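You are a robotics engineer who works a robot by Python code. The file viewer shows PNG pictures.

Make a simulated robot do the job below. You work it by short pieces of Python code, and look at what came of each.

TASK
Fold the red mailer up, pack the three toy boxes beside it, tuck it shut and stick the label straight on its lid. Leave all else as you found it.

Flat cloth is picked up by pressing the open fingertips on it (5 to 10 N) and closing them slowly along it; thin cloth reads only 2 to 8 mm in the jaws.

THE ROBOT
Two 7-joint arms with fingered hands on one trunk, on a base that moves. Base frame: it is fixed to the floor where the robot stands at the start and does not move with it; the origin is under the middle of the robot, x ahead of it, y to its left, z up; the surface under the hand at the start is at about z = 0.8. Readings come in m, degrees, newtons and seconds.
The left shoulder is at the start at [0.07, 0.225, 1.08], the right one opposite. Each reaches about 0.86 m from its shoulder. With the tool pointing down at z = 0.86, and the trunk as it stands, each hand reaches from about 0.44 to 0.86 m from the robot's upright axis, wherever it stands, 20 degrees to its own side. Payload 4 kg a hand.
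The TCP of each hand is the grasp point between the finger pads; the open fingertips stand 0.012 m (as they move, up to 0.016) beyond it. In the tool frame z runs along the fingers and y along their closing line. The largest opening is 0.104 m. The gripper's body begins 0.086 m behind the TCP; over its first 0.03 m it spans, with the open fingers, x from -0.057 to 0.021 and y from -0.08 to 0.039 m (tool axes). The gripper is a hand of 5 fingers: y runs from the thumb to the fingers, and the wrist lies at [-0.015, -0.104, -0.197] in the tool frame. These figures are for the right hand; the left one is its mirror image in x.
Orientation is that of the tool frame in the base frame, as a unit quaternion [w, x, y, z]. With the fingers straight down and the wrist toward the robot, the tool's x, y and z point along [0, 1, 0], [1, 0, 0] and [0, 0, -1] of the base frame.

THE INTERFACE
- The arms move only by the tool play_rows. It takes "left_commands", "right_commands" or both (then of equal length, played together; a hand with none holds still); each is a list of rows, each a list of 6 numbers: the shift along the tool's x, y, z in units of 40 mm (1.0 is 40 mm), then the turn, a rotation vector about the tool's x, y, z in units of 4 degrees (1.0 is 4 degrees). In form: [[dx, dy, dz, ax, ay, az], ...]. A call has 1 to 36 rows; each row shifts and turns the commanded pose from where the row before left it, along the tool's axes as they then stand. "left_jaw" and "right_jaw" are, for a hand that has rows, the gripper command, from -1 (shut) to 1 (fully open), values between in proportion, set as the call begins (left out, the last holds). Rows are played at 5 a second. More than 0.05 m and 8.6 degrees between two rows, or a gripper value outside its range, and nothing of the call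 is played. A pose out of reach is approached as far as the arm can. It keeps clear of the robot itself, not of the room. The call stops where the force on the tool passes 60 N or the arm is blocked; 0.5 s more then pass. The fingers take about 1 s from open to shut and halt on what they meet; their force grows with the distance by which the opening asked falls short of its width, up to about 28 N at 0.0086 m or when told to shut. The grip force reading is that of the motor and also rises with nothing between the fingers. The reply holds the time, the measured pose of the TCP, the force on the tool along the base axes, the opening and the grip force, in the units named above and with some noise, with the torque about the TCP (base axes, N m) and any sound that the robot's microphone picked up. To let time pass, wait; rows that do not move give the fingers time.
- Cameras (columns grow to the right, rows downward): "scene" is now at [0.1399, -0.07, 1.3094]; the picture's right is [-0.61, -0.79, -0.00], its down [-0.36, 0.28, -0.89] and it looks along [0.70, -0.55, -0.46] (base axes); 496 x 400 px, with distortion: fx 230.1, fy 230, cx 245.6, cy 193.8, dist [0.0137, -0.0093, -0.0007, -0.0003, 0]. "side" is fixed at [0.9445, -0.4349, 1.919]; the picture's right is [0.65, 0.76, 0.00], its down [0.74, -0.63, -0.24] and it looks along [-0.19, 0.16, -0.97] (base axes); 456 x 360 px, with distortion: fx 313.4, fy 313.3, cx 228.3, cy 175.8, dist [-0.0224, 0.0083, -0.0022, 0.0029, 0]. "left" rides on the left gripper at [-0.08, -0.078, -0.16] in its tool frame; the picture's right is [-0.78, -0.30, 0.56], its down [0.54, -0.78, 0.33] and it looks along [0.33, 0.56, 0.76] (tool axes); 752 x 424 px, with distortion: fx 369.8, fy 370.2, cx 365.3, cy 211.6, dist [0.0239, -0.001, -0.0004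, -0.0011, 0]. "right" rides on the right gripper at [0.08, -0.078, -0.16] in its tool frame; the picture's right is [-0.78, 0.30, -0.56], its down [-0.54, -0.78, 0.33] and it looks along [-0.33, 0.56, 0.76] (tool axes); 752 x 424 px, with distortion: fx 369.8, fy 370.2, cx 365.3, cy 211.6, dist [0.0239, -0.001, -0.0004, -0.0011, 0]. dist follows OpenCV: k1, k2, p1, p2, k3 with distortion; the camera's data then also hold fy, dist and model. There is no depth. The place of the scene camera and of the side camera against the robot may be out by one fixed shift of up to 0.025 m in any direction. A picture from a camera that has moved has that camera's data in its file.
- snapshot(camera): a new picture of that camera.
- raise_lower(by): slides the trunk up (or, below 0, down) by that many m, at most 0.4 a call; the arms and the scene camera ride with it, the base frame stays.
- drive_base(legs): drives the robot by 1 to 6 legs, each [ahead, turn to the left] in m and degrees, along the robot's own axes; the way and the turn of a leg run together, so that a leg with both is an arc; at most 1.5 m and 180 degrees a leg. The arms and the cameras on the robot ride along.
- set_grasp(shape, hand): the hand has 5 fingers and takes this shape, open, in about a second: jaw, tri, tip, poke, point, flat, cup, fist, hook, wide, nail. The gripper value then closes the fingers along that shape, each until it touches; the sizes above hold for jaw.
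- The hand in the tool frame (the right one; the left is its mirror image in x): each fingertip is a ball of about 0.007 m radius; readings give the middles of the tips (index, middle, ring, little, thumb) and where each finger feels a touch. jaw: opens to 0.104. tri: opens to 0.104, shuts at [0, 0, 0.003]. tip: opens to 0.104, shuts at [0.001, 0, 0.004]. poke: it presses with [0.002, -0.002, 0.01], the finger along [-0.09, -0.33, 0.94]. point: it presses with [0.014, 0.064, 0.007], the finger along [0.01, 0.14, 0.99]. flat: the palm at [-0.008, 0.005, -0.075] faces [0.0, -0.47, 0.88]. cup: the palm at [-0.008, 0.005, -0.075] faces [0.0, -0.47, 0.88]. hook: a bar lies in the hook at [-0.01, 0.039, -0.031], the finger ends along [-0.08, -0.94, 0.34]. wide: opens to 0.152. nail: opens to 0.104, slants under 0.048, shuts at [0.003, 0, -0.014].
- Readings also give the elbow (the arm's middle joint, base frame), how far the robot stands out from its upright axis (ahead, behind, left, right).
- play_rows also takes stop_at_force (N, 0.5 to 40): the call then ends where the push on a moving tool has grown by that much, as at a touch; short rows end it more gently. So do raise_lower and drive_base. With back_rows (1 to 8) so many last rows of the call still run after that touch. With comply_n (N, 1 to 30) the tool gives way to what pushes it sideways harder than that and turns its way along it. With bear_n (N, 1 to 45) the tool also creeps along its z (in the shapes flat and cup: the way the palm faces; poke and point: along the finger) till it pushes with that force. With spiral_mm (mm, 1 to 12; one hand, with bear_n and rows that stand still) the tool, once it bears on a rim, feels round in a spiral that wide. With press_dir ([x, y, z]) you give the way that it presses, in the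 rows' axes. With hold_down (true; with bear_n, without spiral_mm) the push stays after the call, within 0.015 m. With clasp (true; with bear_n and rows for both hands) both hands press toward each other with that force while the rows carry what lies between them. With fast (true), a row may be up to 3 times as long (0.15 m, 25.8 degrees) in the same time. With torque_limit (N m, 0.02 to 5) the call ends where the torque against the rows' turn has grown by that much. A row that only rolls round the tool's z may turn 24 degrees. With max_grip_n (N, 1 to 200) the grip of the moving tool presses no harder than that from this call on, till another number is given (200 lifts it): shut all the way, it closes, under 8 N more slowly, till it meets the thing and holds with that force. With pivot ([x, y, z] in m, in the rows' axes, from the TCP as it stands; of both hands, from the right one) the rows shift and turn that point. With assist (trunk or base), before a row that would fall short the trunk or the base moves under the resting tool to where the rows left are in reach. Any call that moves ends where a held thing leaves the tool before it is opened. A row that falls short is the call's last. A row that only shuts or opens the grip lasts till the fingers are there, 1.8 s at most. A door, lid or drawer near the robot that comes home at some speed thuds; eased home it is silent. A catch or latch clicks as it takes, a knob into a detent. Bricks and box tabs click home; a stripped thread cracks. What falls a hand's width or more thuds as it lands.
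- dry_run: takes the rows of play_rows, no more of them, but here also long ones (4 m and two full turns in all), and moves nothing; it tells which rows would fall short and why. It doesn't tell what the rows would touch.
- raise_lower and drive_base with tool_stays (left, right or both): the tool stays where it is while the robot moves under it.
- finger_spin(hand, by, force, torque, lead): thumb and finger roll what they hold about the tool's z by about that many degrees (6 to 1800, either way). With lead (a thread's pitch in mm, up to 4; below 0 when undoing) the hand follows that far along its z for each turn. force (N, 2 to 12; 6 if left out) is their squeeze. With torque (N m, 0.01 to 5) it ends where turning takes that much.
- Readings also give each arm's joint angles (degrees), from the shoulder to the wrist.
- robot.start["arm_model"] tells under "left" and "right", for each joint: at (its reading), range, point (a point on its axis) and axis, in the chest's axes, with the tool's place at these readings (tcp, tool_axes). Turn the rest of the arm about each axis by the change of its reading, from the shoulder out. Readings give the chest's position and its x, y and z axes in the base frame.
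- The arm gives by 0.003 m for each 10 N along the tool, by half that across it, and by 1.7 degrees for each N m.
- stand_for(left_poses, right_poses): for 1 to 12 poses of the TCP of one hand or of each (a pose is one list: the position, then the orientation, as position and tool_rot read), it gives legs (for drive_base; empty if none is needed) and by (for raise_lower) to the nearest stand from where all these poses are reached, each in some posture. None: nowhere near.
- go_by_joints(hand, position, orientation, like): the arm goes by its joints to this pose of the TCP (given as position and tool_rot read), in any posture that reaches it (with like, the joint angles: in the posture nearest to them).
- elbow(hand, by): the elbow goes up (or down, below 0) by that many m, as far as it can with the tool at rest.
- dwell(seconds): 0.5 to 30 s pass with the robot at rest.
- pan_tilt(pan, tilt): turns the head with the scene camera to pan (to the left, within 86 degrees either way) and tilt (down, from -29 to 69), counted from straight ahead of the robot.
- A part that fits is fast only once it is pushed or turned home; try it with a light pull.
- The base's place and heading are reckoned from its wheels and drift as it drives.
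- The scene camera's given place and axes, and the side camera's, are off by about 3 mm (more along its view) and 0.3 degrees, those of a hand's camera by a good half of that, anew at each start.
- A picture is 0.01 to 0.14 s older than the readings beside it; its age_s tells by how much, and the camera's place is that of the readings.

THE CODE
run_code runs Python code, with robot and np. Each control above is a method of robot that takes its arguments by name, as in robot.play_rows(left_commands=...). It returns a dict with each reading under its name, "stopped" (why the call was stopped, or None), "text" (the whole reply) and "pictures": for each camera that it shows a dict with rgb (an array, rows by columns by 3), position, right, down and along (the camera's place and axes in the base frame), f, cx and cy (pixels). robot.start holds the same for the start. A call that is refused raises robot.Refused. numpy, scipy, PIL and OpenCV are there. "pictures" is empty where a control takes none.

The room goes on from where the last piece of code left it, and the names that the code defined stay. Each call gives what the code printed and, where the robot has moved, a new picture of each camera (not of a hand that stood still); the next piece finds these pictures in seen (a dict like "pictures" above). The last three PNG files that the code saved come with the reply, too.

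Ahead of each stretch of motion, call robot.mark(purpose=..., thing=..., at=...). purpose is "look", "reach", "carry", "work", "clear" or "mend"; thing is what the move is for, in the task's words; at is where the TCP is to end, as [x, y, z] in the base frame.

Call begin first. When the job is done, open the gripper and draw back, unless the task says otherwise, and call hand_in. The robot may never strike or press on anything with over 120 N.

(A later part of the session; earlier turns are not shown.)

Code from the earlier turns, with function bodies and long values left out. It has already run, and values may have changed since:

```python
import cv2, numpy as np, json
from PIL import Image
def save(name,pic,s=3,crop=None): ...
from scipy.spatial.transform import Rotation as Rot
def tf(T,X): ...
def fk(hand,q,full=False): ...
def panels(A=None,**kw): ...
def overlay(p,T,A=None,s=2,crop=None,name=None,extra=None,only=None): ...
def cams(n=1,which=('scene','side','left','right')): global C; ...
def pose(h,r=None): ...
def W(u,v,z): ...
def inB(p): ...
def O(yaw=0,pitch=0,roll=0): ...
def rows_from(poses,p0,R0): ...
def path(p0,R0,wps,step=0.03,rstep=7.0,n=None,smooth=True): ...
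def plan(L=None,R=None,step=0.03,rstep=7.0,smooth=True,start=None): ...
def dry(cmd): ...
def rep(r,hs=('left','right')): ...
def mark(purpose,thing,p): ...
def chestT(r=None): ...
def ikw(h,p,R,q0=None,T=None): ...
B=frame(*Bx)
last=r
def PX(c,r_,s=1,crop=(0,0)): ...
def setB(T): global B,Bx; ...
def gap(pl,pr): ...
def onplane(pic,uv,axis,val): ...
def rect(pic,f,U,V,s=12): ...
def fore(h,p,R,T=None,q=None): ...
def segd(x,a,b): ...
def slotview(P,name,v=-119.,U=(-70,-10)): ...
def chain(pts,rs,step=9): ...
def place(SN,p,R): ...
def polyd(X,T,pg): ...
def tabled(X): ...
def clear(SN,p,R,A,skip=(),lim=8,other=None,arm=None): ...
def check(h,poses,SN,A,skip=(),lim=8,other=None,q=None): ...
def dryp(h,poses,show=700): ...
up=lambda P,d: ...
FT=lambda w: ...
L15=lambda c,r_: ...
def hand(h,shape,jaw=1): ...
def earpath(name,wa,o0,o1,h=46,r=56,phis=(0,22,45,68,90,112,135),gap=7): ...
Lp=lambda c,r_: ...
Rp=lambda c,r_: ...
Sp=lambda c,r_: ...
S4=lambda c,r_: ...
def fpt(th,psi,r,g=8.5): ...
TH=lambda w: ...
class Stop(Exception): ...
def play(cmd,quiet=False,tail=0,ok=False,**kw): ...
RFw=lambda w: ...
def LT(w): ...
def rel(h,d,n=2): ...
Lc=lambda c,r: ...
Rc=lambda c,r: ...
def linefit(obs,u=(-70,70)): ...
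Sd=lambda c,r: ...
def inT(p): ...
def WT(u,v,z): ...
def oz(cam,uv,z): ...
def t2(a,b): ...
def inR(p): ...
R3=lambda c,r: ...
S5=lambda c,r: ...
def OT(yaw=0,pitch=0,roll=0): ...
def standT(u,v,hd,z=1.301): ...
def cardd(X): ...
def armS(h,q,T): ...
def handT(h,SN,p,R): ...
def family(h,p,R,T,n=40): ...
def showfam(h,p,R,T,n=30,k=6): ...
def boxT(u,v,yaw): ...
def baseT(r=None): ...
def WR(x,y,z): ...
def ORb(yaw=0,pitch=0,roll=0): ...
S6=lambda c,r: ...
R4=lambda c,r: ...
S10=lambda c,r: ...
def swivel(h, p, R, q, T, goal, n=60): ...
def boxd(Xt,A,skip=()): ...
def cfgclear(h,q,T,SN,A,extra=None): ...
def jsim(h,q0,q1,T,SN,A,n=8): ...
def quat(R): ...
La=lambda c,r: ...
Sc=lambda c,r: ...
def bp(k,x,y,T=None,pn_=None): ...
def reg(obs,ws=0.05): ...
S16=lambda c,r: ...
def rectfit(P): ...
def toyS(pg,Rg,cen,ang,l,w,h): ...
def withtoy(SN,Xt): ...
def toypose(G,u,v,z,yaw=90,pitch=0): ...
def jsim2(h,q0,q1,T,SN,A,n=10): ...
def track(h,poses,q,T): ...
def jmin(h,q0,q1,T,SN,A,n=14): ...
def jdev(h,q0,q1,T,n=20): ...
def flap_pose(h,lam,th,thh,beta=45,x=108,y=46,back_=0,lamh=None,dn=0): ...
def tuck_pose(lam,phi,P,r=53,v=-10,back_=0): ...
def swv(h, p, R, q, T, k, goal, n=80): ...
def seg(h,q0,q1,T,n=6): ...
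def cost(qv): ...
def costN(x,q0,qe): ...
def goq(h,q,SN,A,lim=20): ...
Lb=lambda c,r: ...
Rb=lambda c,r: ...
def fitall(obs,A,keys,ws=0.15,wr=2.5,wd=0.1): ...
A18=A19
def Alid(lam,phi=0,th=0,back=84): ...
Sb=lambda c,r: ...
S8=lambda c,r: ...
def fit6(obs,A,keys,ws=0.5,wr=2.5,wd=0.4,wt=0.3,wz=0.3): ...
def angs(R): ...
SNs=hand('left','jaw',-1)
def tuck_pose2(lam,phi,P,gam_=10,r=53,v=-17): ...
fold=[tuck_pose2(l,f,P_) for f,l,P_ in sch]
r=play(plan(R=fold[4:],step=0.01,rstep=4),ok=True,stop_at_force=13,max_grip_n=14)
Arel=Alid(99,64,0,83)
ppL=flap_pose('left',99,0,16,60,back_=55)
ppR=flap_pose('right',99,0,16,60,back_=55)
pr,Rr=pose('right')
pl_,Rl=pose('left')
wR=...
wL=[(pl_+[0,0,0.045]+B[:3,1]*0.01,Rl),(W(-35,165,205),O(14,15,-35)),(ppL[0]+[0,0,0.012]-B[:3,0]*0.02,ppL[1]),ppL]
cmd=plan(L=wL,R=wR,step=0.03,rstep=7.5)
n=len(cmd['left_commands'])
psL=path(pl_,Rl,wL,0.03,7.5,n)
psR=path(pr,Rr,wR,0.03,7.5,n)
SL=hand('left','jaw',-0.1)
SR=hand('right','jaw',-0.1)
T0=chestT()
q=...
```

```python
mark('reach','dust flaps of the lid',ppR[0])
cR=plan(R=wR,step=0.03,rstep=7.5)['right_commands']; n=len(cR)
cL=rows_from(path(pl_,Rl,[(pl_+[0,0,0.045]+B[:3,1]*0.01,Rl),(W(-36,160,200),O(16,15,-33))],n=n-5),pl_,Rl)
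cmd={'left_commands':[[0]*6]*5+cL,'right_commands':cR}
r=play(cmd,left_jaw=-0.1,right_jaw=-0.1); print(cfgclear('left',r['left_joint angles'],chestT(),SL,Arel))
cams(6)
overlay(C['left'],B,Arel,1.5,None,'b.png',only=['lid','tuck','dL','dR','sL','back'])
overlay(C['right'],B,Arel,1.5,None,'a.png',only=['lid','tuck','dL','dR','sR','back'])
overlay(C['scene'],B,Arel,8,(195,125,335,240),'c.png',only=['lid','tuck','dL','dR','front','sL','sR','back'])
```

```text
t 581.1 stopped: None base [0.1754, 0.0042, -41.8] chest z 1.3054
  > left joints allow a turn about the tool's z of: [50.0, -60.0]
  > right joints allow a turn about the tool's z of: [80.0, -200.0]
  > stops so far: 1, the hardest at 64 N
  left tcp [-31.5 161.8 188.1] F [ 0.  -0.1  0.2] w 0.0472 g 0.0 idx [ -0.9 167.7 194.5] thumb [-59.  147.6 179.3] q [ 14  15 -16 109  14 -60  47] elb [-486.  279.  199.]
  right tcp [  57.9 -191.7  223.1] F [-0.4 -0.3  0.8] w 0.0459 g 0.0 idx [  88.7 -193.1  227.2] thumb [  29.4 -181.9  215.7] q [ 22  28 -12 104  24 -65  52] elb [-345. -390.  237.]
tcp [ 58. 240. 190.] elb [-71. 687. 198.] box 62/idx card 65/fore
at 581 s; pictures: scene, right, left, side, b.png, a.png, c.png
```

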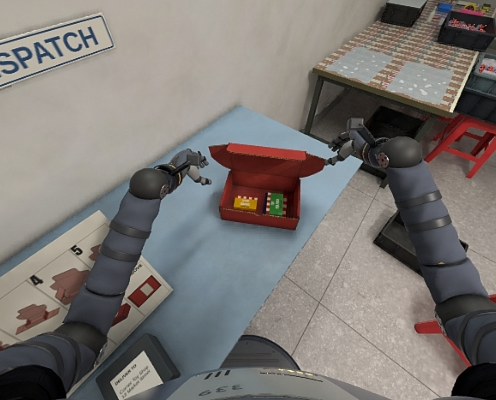

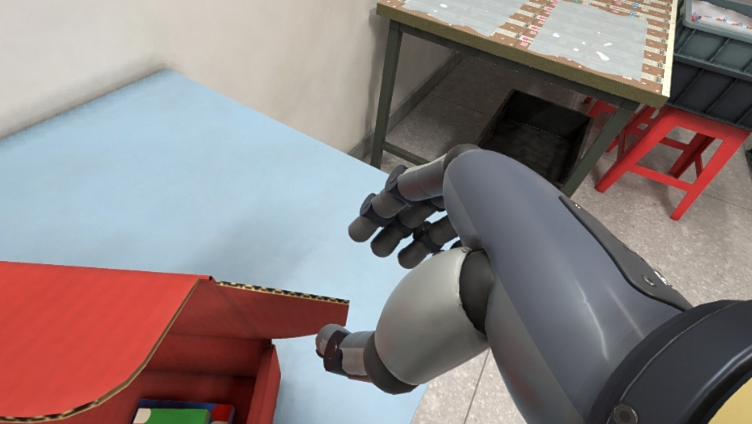

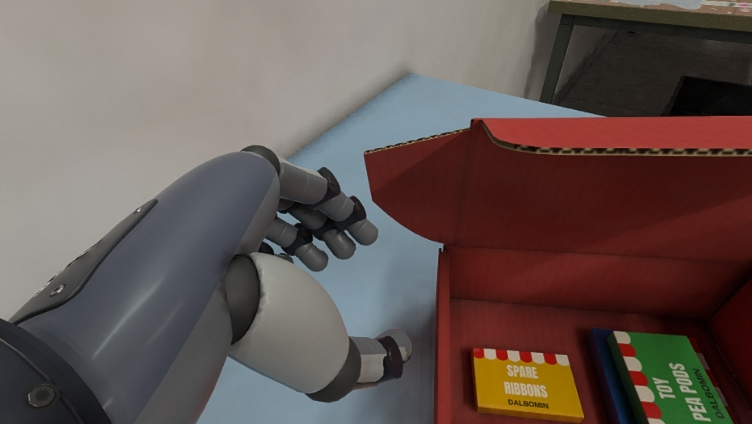

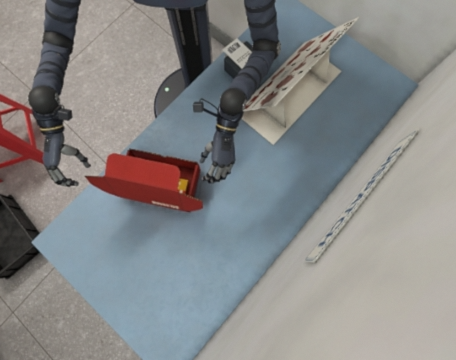

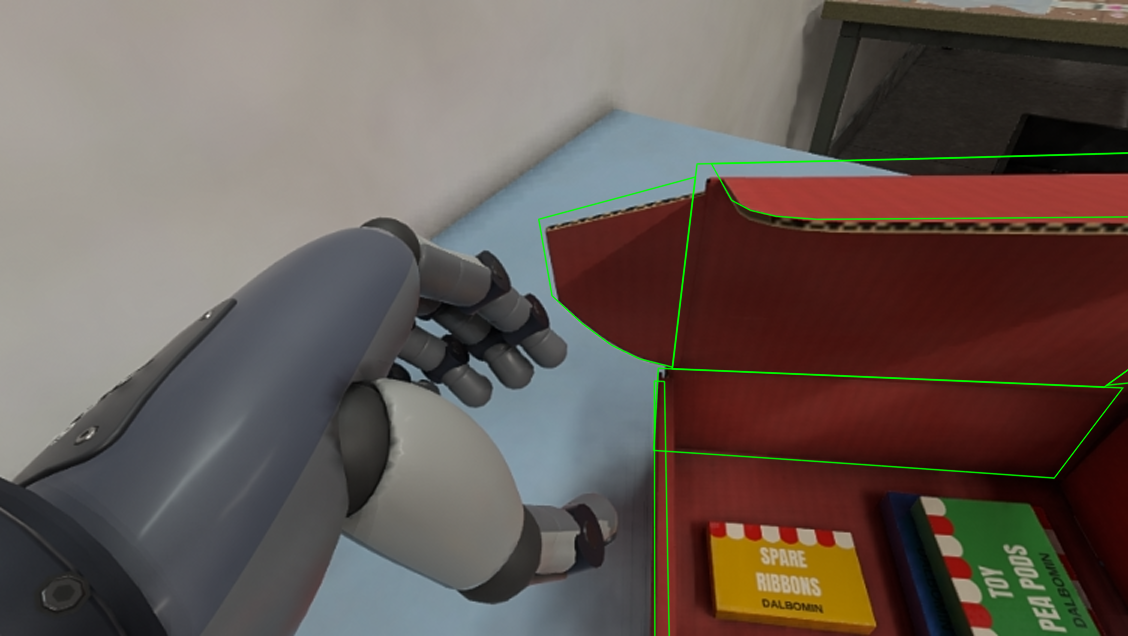

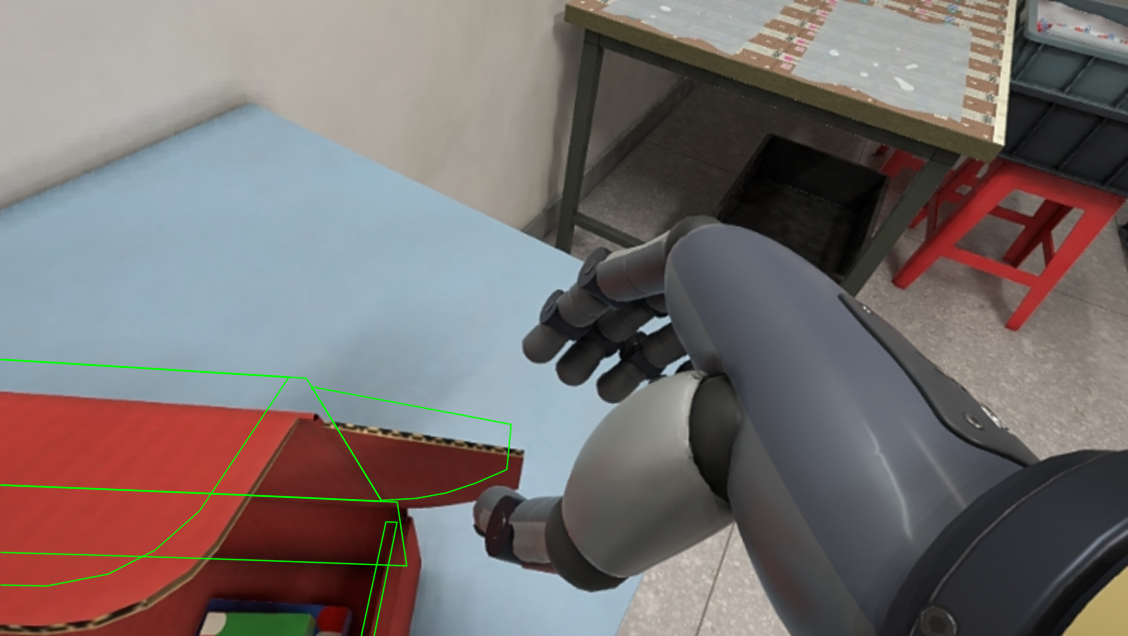

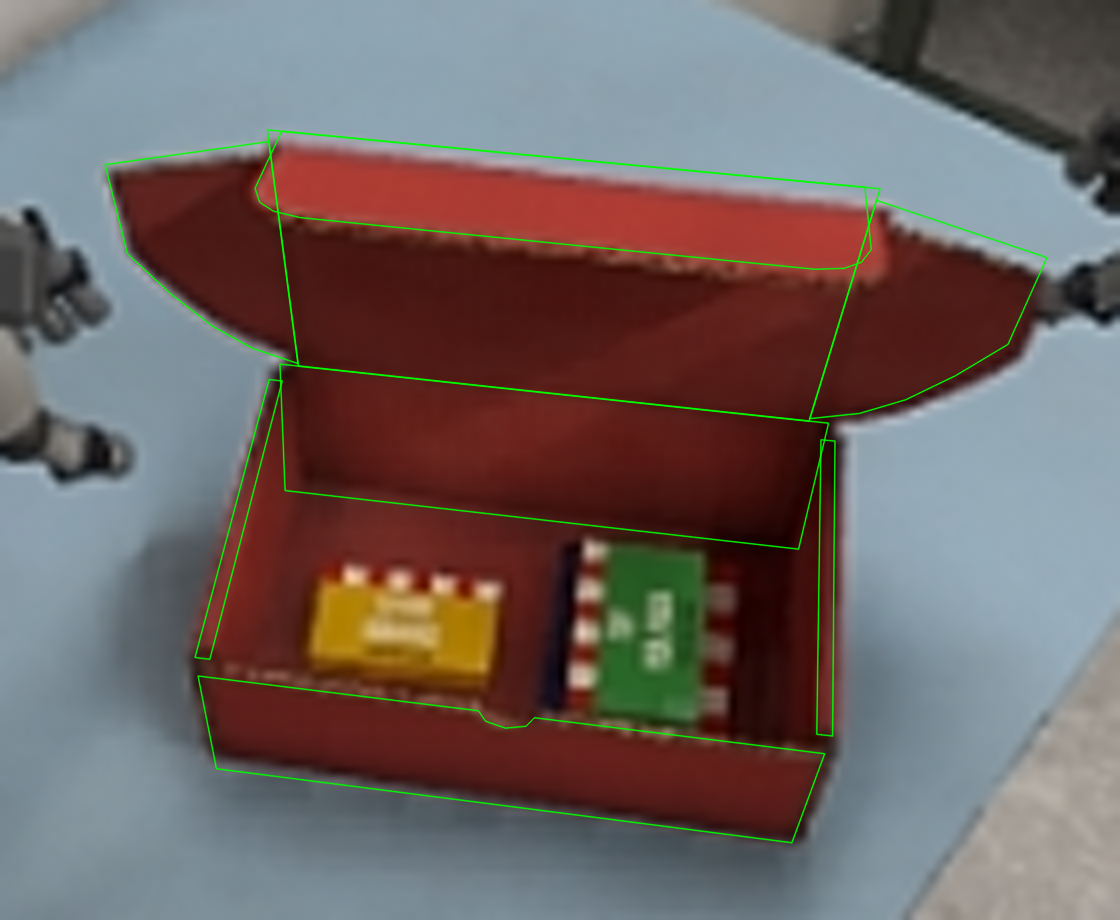

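```python
import inspect
print(A18)
cams(3)
save('s.png',C['scene'],2.5); save('d.png',C['side'],2.5)
a=cv2.resize(np.asarray(C['left']['rgb']),None,fx=1.3,fy=1.3); b=cv2.resize(np.asarray(C['right']['rgb']),None,fx=1.3,fy=1.3)
Image.fromarray(np.vstack([a,b]).astype(np.uint8)).save('h.png')
```

```text
{'back': 84.3, 'lid': 18.7, 'ebR': 90.0, 'front': 86.8, 'efR': 90.0, 'oR': 90.0, 'sR': 92.0, 'iR': 88.0, 'efL': 90.0, 'ebL': 90.0, 'oL': 90.0, 'sL': 90.0, 'iL': 90.0, 'tuck': 0.0, 'dL': -0.1, 'dR': -0.2}
at 581 s; pictures: s.png, d.png, h.png
```

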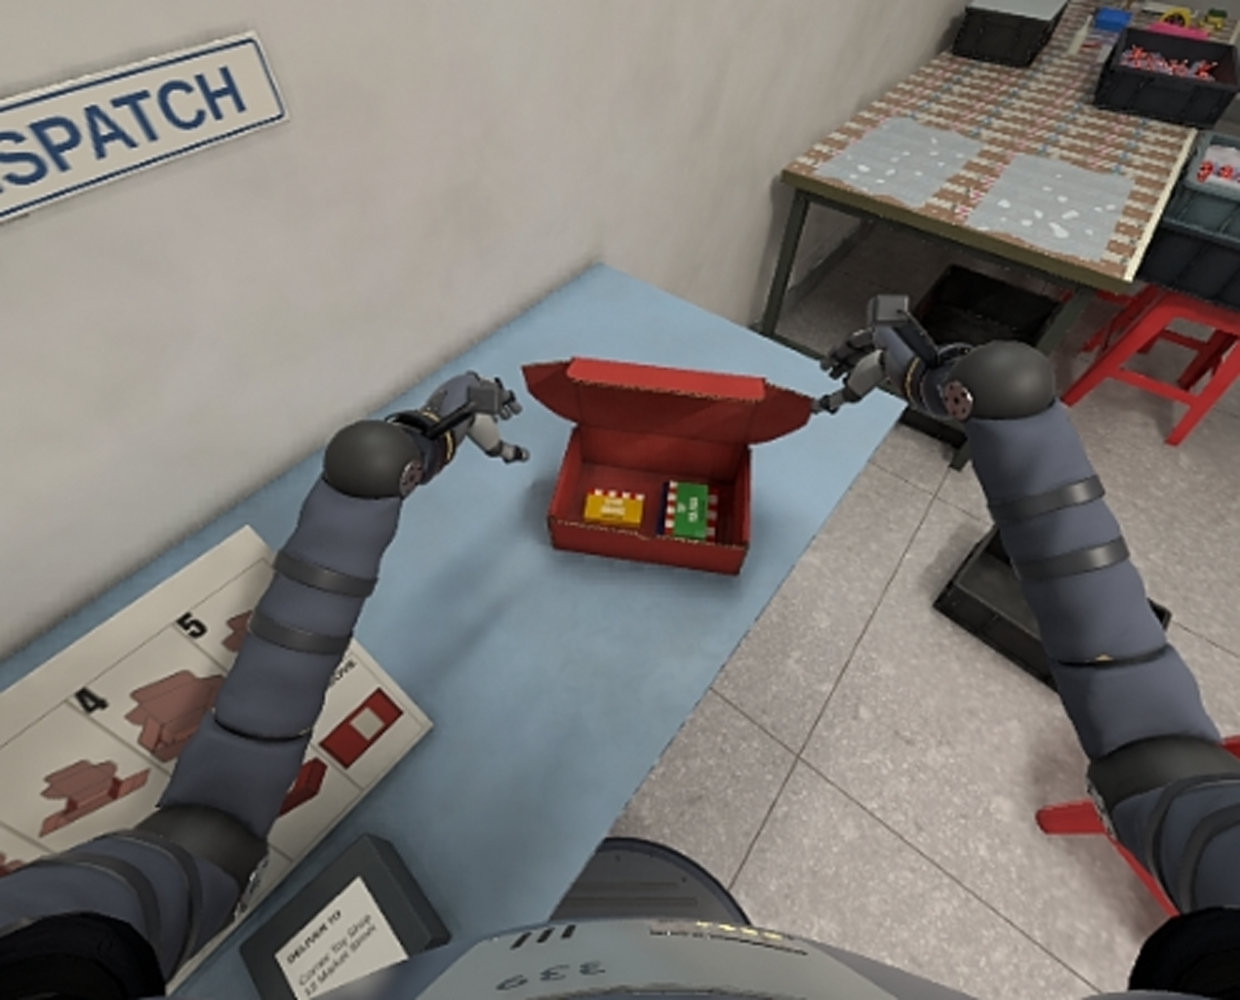

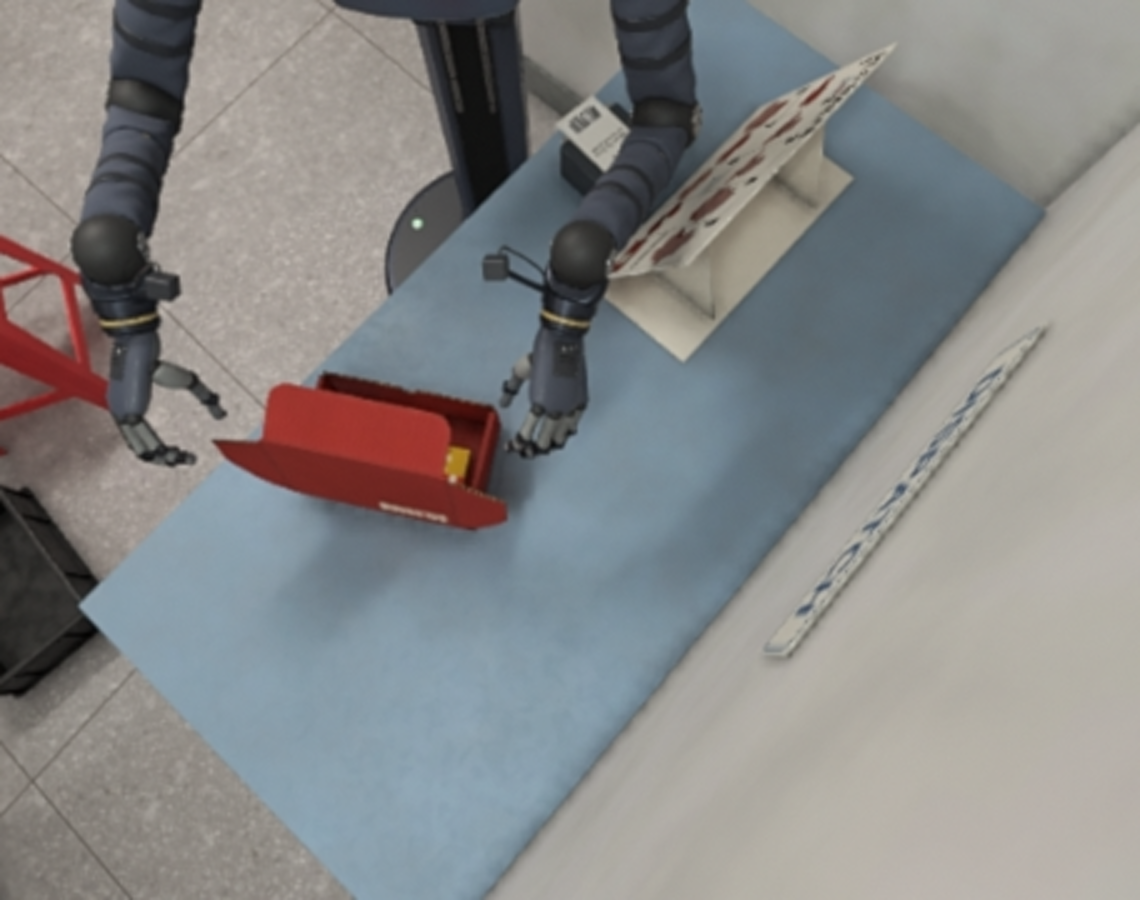

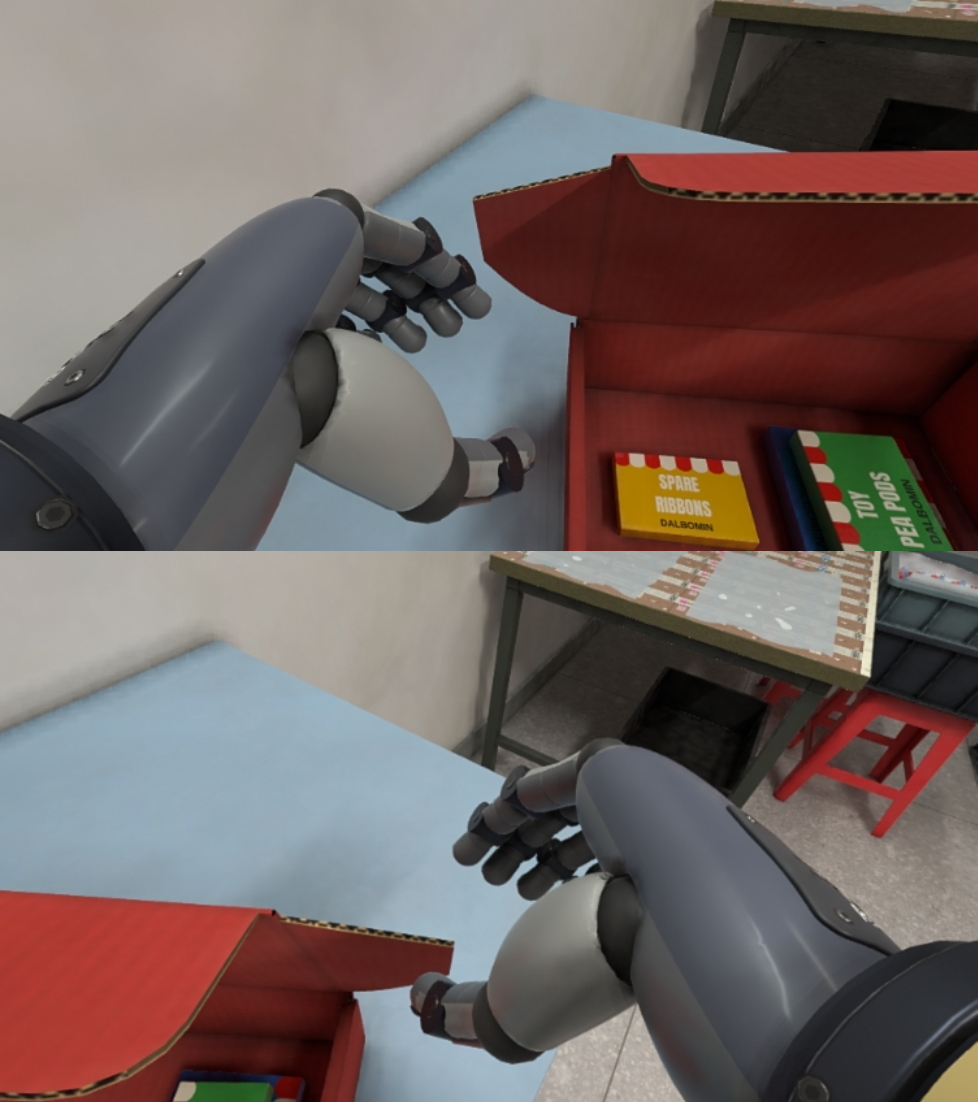

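```python
A=Alid(103,60,0)
i1=overlay(C['left'],B,A,3,(330,90,752,424),only=('lid','dL','dR','tuck','back','front','sL','sR'))
i2=overlay(C['right'],B,A,3,(0,230,422,424),only=('lid','dL','dR','tuck','back','front','sL','sR'))
Image.fromarray(np.vstack([i1,i2]).astype(np.uint8)).save('h.png')
overlay(C['scene'],B,A,8,(195,130,345,240),'s.png',only=('lid','dL','dR','tuck','back','front','sL','sR'))
overlay(C['side'],B,A,8,(75,135,225,225),'d.png',only=('lid','dL','dR','tuck','back','front','sL','sR'))
```

```text
at 581 s; pictures: h.png, s.png, d.png
```

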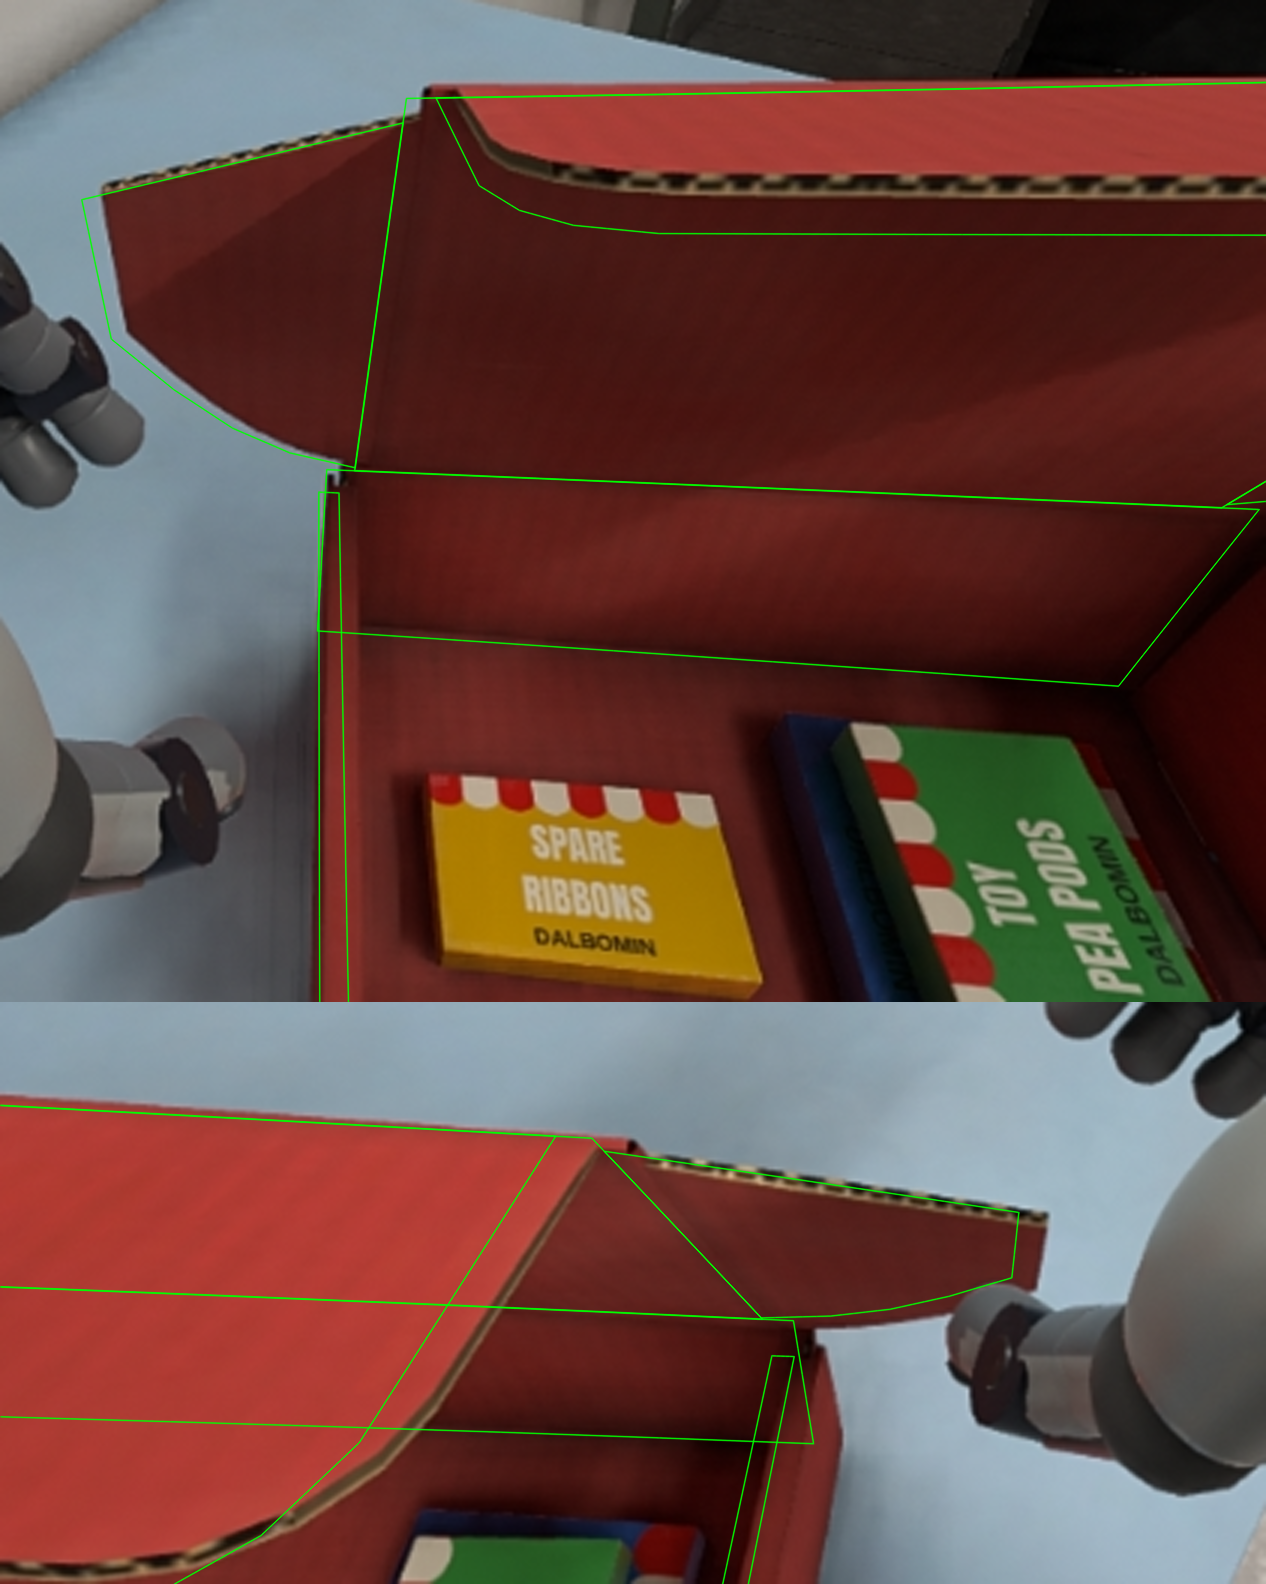

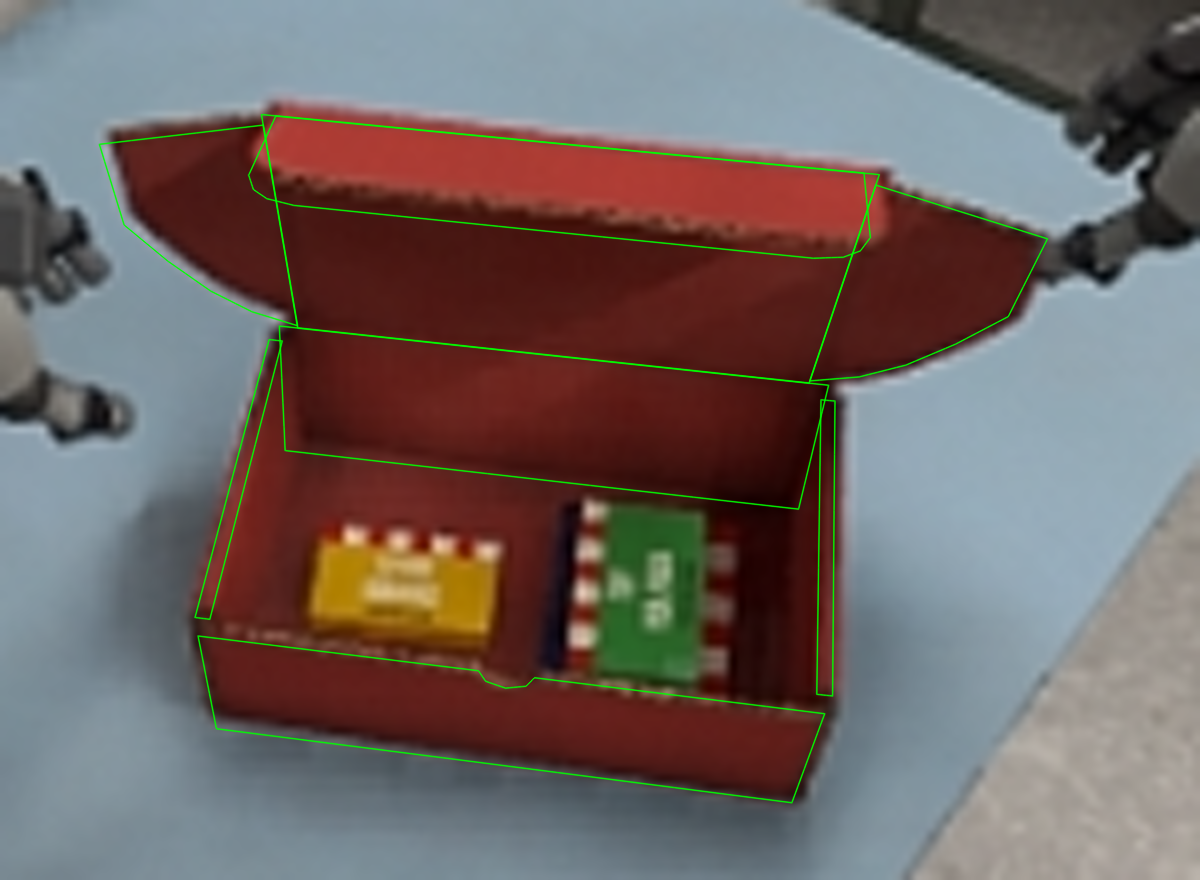

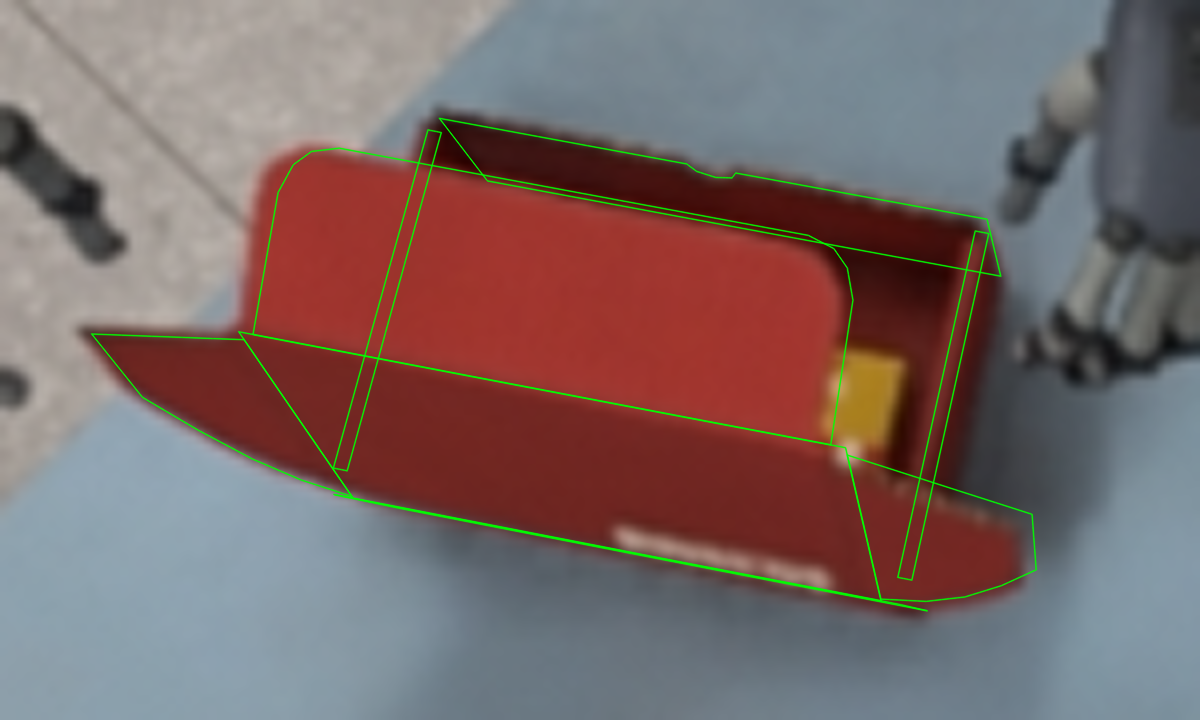

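```python
l=lambda c,r:PX(c,r,3,(330,90)); rr=lambda c,r:PX(c,r-1002,3,(0,230)); sc=lambda c,r:PX(c,r,8,(195,130)); sd=lambda c,r:PX(c,r,8,(75,135))
obs=[('left','dL',126,68,l(103,190)),('left','dL',70,68,l(127,331)),('left','lid',155.5,114.5,l(426,91)),('left','back',78.5,123,l(331,475)),('left','base',77.5,118.5,l(360,625)),('left','tuck',73,88,l(625,186)),
('right','dR',126,-68,rr(1047,1218)),('right','lid',155.5,-114.5,rr(632,1143)),('right','back',78.5,-123,rr(812,1330)),
('scene','dL',126,68,sc(109,134)),('scene','dL',70,68,sc(130,214)),('scene','lid',155.5,114.5,sc(272,105)),('scene','lid',155.5,-114.5,sc(890,173)),('scene','front',0,123,sc(219,721)),('scene','front',0,-123,sc(800,800)),
('side','dR',126,-68,sd(80,330)),('side','dL',126,68,sd(1020,525)),('side','dL',70,68,sd(1024,580)),('side','front',-77.5,-123,sd(436,111)),('side','front',-77.5,123,sd(988,220))]
a,P,T,z=fitall(obs,A,['back','lid','tuck','dL','dR','front'])
i1=overlay(P['left'],T,a,3,(330,90,752,424),only=('lid','dL','dR','tuck','back','front','sL','sR'))
i2=overlay(P['right'],T,a,3,(0,230,422,424),only=('lid','dL','dR','tuck','back','front','sL','sR'))
Image.fromarray(np.vstack([i1,i2]).astype(np.uint8)).save('h.png')
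```

```text
{'back': 86.5, 'lid': 15.2, 'tuck': 57.9, 'dL': 0.7, 'dR': -1.7, 'front': 84.2} shift [ 5.7 -1.6 -2. ] dz -4.1 L [-0.28 -0.19 -0.19] R [ 0.19 -0.23  0.23] scene [ 2.2 -2.5 -3.7] side [ 3.9 -2.3]
[-0.3  0.2  0.4  0.3 -3.4  0.4  2.1 -2.3 -7.  -0.   7.7  0.3 -0.9 -0.2
 -0.7 -1.   1.7  1.3  0.5 -0.3  0.9  0.2  0.2 -0.4 -0.1  0.4 -0.3 -0.7
 -1.5  0.8  0.6 -0.8 -0.6  0.6 -0.6  0.1  1.2 -0.5 -0.2  0.8]
at 581 s; pictures: h.png
```

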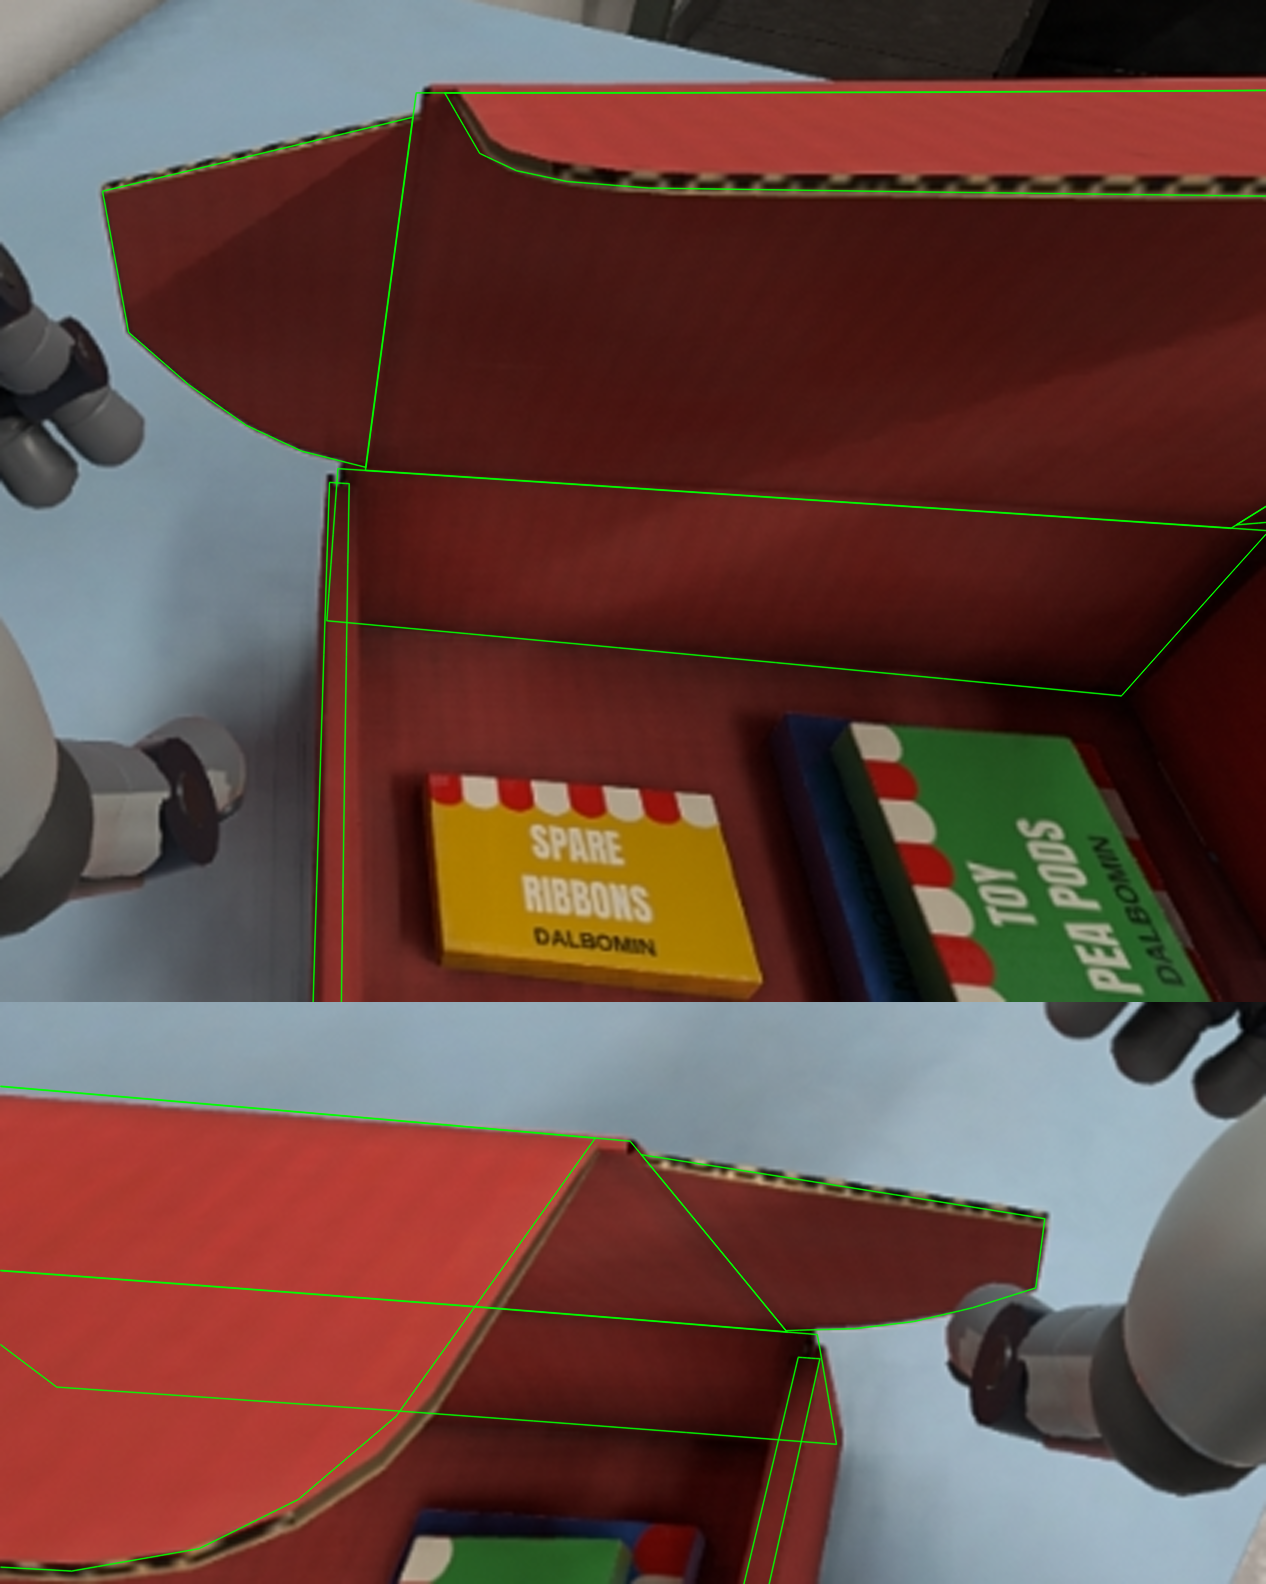

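```python
obs2=[o for o in obs if o[1]!='base' and not(o[0]=='left' and o[1]=='tuck')]
a,P,T,z=fitall(obs2,A,['back','lid','tuck','dL','dR','front'])
a6,P6,T6,z6=fit6(obs2,A,['back','lid','tuck','dL','dR','front'])
for k,x,y in (('dL',108,46),('dR',108,-46),('lid',0,114.5),('lid',0,-114.5)):
    print(k,inB(tf(T@panels(a)[k][0],np.array([x,y,0])/1000)),inB(tf(T6@panels(a6)[k][0],np.array([x,y,0])/1000)),inB(tf(B@panels(A)[k][0],np.array([x,y,0])/1000)))
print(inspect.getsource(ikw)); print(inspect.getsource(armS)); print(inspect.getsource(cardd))
print(type(SL),type(SNs), SNs.keys() if isinstance(SNs,dict) else '')
S,N=hand('right','jaw',-1)
for n in dict.fromkeys(N): print(n,S[N==n].round().astype(int).tolist())
```

```text
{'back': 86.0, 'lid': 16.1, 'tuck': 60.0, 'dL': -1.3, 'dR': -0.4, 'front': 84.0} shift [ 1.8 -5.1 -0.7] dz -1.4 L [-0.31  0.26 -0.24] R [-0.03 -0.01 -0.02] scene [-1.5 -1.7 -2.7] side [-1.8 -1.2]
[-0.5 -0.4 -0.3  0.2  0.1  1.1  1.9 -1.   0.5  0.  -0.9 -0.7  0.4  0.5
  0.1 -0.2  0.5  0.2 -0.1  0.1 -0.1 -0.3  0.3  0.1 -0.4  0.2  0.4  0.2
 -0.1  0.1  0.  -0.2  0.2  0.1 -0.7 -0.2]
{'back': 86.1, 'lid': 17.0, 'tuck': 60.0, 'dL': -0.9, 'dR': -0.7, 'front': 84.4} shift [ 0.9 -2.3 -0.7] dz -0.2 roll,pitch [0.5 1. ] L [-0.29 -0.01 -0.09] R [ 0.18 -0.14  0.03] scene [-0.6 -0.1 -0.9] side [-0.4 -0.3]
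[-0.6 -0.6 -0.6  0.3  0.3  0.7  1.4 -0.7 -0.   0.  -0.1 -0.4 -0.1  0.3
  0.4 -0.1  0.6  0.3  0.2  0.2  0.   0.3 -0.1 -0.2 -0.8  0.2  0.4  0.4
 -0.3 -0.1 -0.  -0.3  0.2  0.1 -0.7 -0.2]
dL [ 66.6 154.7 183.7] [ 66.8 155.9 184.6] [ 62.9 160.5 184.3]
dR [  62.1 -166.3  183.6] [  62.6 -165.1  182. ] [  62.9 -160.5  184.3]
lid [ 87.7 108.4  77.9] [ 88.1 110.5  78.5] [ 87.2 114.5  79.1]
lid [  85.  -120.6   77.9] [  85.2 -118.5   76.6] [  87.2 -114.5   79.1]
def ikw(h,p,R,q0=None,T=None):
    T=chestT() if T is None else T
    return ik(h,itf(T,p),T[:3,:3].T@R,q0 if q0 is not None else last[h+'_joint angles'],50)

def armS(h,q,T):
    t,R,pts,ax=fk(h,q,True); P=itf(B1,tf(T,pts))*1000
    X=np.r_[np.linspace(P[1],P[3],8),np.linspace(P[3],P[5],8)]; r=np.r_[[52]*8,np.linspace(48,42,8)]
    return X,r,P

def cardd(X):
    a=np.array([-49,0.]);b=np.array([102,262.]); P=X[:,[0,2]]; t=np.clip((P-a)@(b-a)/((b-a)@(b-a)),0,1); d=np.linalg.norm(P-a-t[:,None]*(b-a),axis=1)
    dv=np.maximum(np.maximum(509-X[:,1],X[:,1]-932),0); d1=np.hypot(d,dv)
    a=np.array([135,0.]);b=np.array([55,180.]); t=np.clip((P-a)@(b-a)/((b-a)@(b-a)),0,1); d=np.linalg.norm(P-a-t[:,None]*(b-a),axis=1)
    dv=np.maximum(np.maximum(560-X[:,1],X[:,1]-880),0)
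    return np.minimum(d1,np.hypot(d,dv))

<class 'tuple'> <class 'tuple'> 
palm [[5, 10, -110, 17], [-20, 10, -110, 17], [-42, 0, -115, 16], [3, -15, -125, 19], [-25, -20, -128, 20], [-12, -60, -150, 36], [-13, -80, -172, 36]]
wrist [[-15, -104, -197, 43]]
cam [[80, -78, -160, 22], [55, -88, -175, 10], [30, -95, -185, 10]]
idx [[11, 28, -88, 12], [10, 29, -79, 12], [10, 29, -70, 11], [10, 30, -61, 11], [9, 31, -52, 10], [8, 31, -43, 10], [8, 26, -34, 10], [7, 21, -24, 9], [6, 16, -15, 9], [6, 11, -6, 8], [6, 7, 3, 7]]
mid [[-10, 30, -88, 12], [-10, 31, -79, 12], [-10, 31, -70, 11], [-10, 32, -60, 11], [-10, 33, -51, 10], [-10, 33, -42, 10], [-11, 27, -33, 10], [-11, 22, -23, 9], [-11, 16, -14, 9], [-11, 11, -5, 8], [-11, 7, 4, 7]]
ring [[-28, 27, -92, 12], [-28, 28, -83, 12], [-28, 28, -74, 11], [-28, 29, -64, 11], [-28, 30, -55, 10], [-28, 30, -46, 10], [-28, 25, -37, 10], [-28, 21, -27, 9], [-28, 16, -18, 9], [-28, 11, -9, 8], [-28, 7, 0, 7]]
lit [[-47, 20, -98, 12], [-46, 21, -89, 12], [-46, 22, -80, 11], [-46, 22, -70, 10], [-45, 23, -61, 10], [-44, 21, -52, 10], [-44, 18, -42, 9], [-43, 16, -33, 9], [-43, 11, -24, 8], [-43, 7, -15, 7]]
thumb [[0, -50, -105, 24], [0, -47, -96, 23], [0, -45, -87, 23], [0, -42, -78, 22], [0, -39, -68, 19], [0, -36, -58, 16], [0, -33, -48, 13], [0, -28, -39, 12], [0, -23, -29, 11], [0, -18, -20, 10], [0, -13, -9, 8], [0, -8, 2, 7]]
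at 581 s; pictures: none, as the robot has not moved
```

```python
d=np.eye(4); d[:3,:3]=Rot.from_euler('z',-0.7,degrees=True).as_matrix(); d[:2,3]=np.array([1.8,-4.7])/1000; setB(B@d)
def Alid(lam,phi=0,th=0,back=86):
    a=dict(A18); a.update(back=back,lid=lam-back,tuck=phi,dL=th,dR=th,front=85); return a
A=Alid(102,58,0)
SC={h:hand(h,'jaw',-0.94) for h in('left','right')}; SO={h:hand(h,'jaw',-0.1) for h in('left','right')}
def simflap(seq,q0=None,phi=58,hs=('left','right'),lim=8):
    T=chestT()
    for h in hs:
        q=np.array((q0 or {}).get(h,last[h+'_joint angles'])); o='right' if h=='left' else 'left'; print(h)
        for s in seq:
            p,R=flap_pose(h,**s); po,Ro=flap_pose(o,**s); SN=SO if s.get('back_',0)>0 else SC
            q,e1,e2=ikw(h,p,R,q,T); Aa=Alid(s['lam'],phi,s['th']); el=inB(tf(T,fk(h,q,True)[2][3])); Xo,ro,_=place(SN[o],po,Ro)
            print(' ',list(s.values()),inB(p).round().astype(int),angs(R).round().astype(int),q.round().astype(int),'!%.0f'%(e1*1000) if e1>0.001 else '',clear(SN[h],p,R,Aa,('dL','dR') if not s.get('back_',0) else (),lim,(Xo,ro),el),'|',cfgclear(h,q,T,SN[h],Aa).split('elb')[1] if h=='left' else '')
seq=[dict(lam=102,th=0,thh=16,beta=60,back_=55),dict(lam=102,th=0,thh=16,beta=60),dict(lam=100,th=25,thh=33,beta=57),dict(lam=100,th=50,thh=50,beta=55),dict(lam=100,th=75,thh=60,beta=50),dict(lam=100,th=96,thh=66,beta=45),dict(lam=112,th=94,thh=64,beta=45,lamh=104),dict(lam=125,th=92,thh=62,beta=45,lamh=108)]
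simflap(seq)
```

```text
left
  [102, 0, 16, 60, 55] [ 44 188 232] [  9  14 -33] [ 33  21 -21  91  34 -56  37]   |  [  9. 636. 254.] box 29/mid card 20/fore
  [102, 0, 16, 60] [ 61 162 187] [  9  14 -33] [ 33  19 -27  83  31 -48  39]   |  [ -1. 623. 251.] box -3/ring card 20/fore
  [100, 25, 33, 57] [ 45 158 185] [ 27  11 -38] [ 27  14 -25  91   9 -54  64]   |  [-35. 630. 225.] box -2/ring card 46/fore
  [100, 50, 50, 55] [ 29 145 182] [ 45   9 -42] [ 22   8 -26  96 -13 -61  85]   |  [-77. 625. 207.] box 0/mid card 76/upper
  [100, 75, 60, 50] [ 20 127 180] [ 55   8 -48] [ 19   4 -29  97 -26 -63 101]   |  [-105.  623.  198.] box -1/idx card 95/upper
  [100, 96, 66, 45] [ 18 111 180] [ 61   7 -54] [ 17   1 -32  95 -36 -62 113]   |  [-125.  619.  194.] box -3/idx card 111/upper
  [112, 94, 64, 45, 104] [ -1 112 164] [ 55  11 -57] [ 11   3 -31  97 -41 -54 116]   |  [-138.  650.  184.] box -3/idx card 117/upper
  [125, 92, 62, 45, 108] [-18 114 143] [ 48  17 -60] [  5   3 -28  96 -48 -44 121]   |  [-161.  675.  177.] box -3/idx card 122/fore
right
  [102, 0, 16, 60, 55] [  44 -188  232] [-9 14 33] [ 18  30 -12 109  21 -62  56]   | 
  [102, 0, 16, 60] [  61 -162  187] [-9 14 33] [ 19  26 -17 101  15 -55  57]   | 
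  [100, 25, 33, 57] [  45 -158  185] [-27  11  38] [ 14  17 -15 107  -4 -62  75]   | 
  [100, 50, 50, 55] [  29 -145  182] [-45   9  42] [ 11   8 -18 108 -26 -69  92]   | 
  [100, 75, 60, 50] [  20 -127  180] [-55   8  48] [ 10   3 -21 106 -39 -71 106]   | 
  [100, 96, 66, 45] [  18 -111  180] [-61   7  54] [  9   0 -24 103 -48 -71 117]   | 
  [112, 94, 64, 45, 104] [  -1 -112  164] [-55  11  57] [  4   2 -25 104 -53 -64 123]   | 
  [125, 92, 62, 45, 108] [ -18 -114  143] [-48  17  60] [ -2   2 -25 102 -60 -57 130]   |
at 581 s; pictures: none, as the robot has not moved
```

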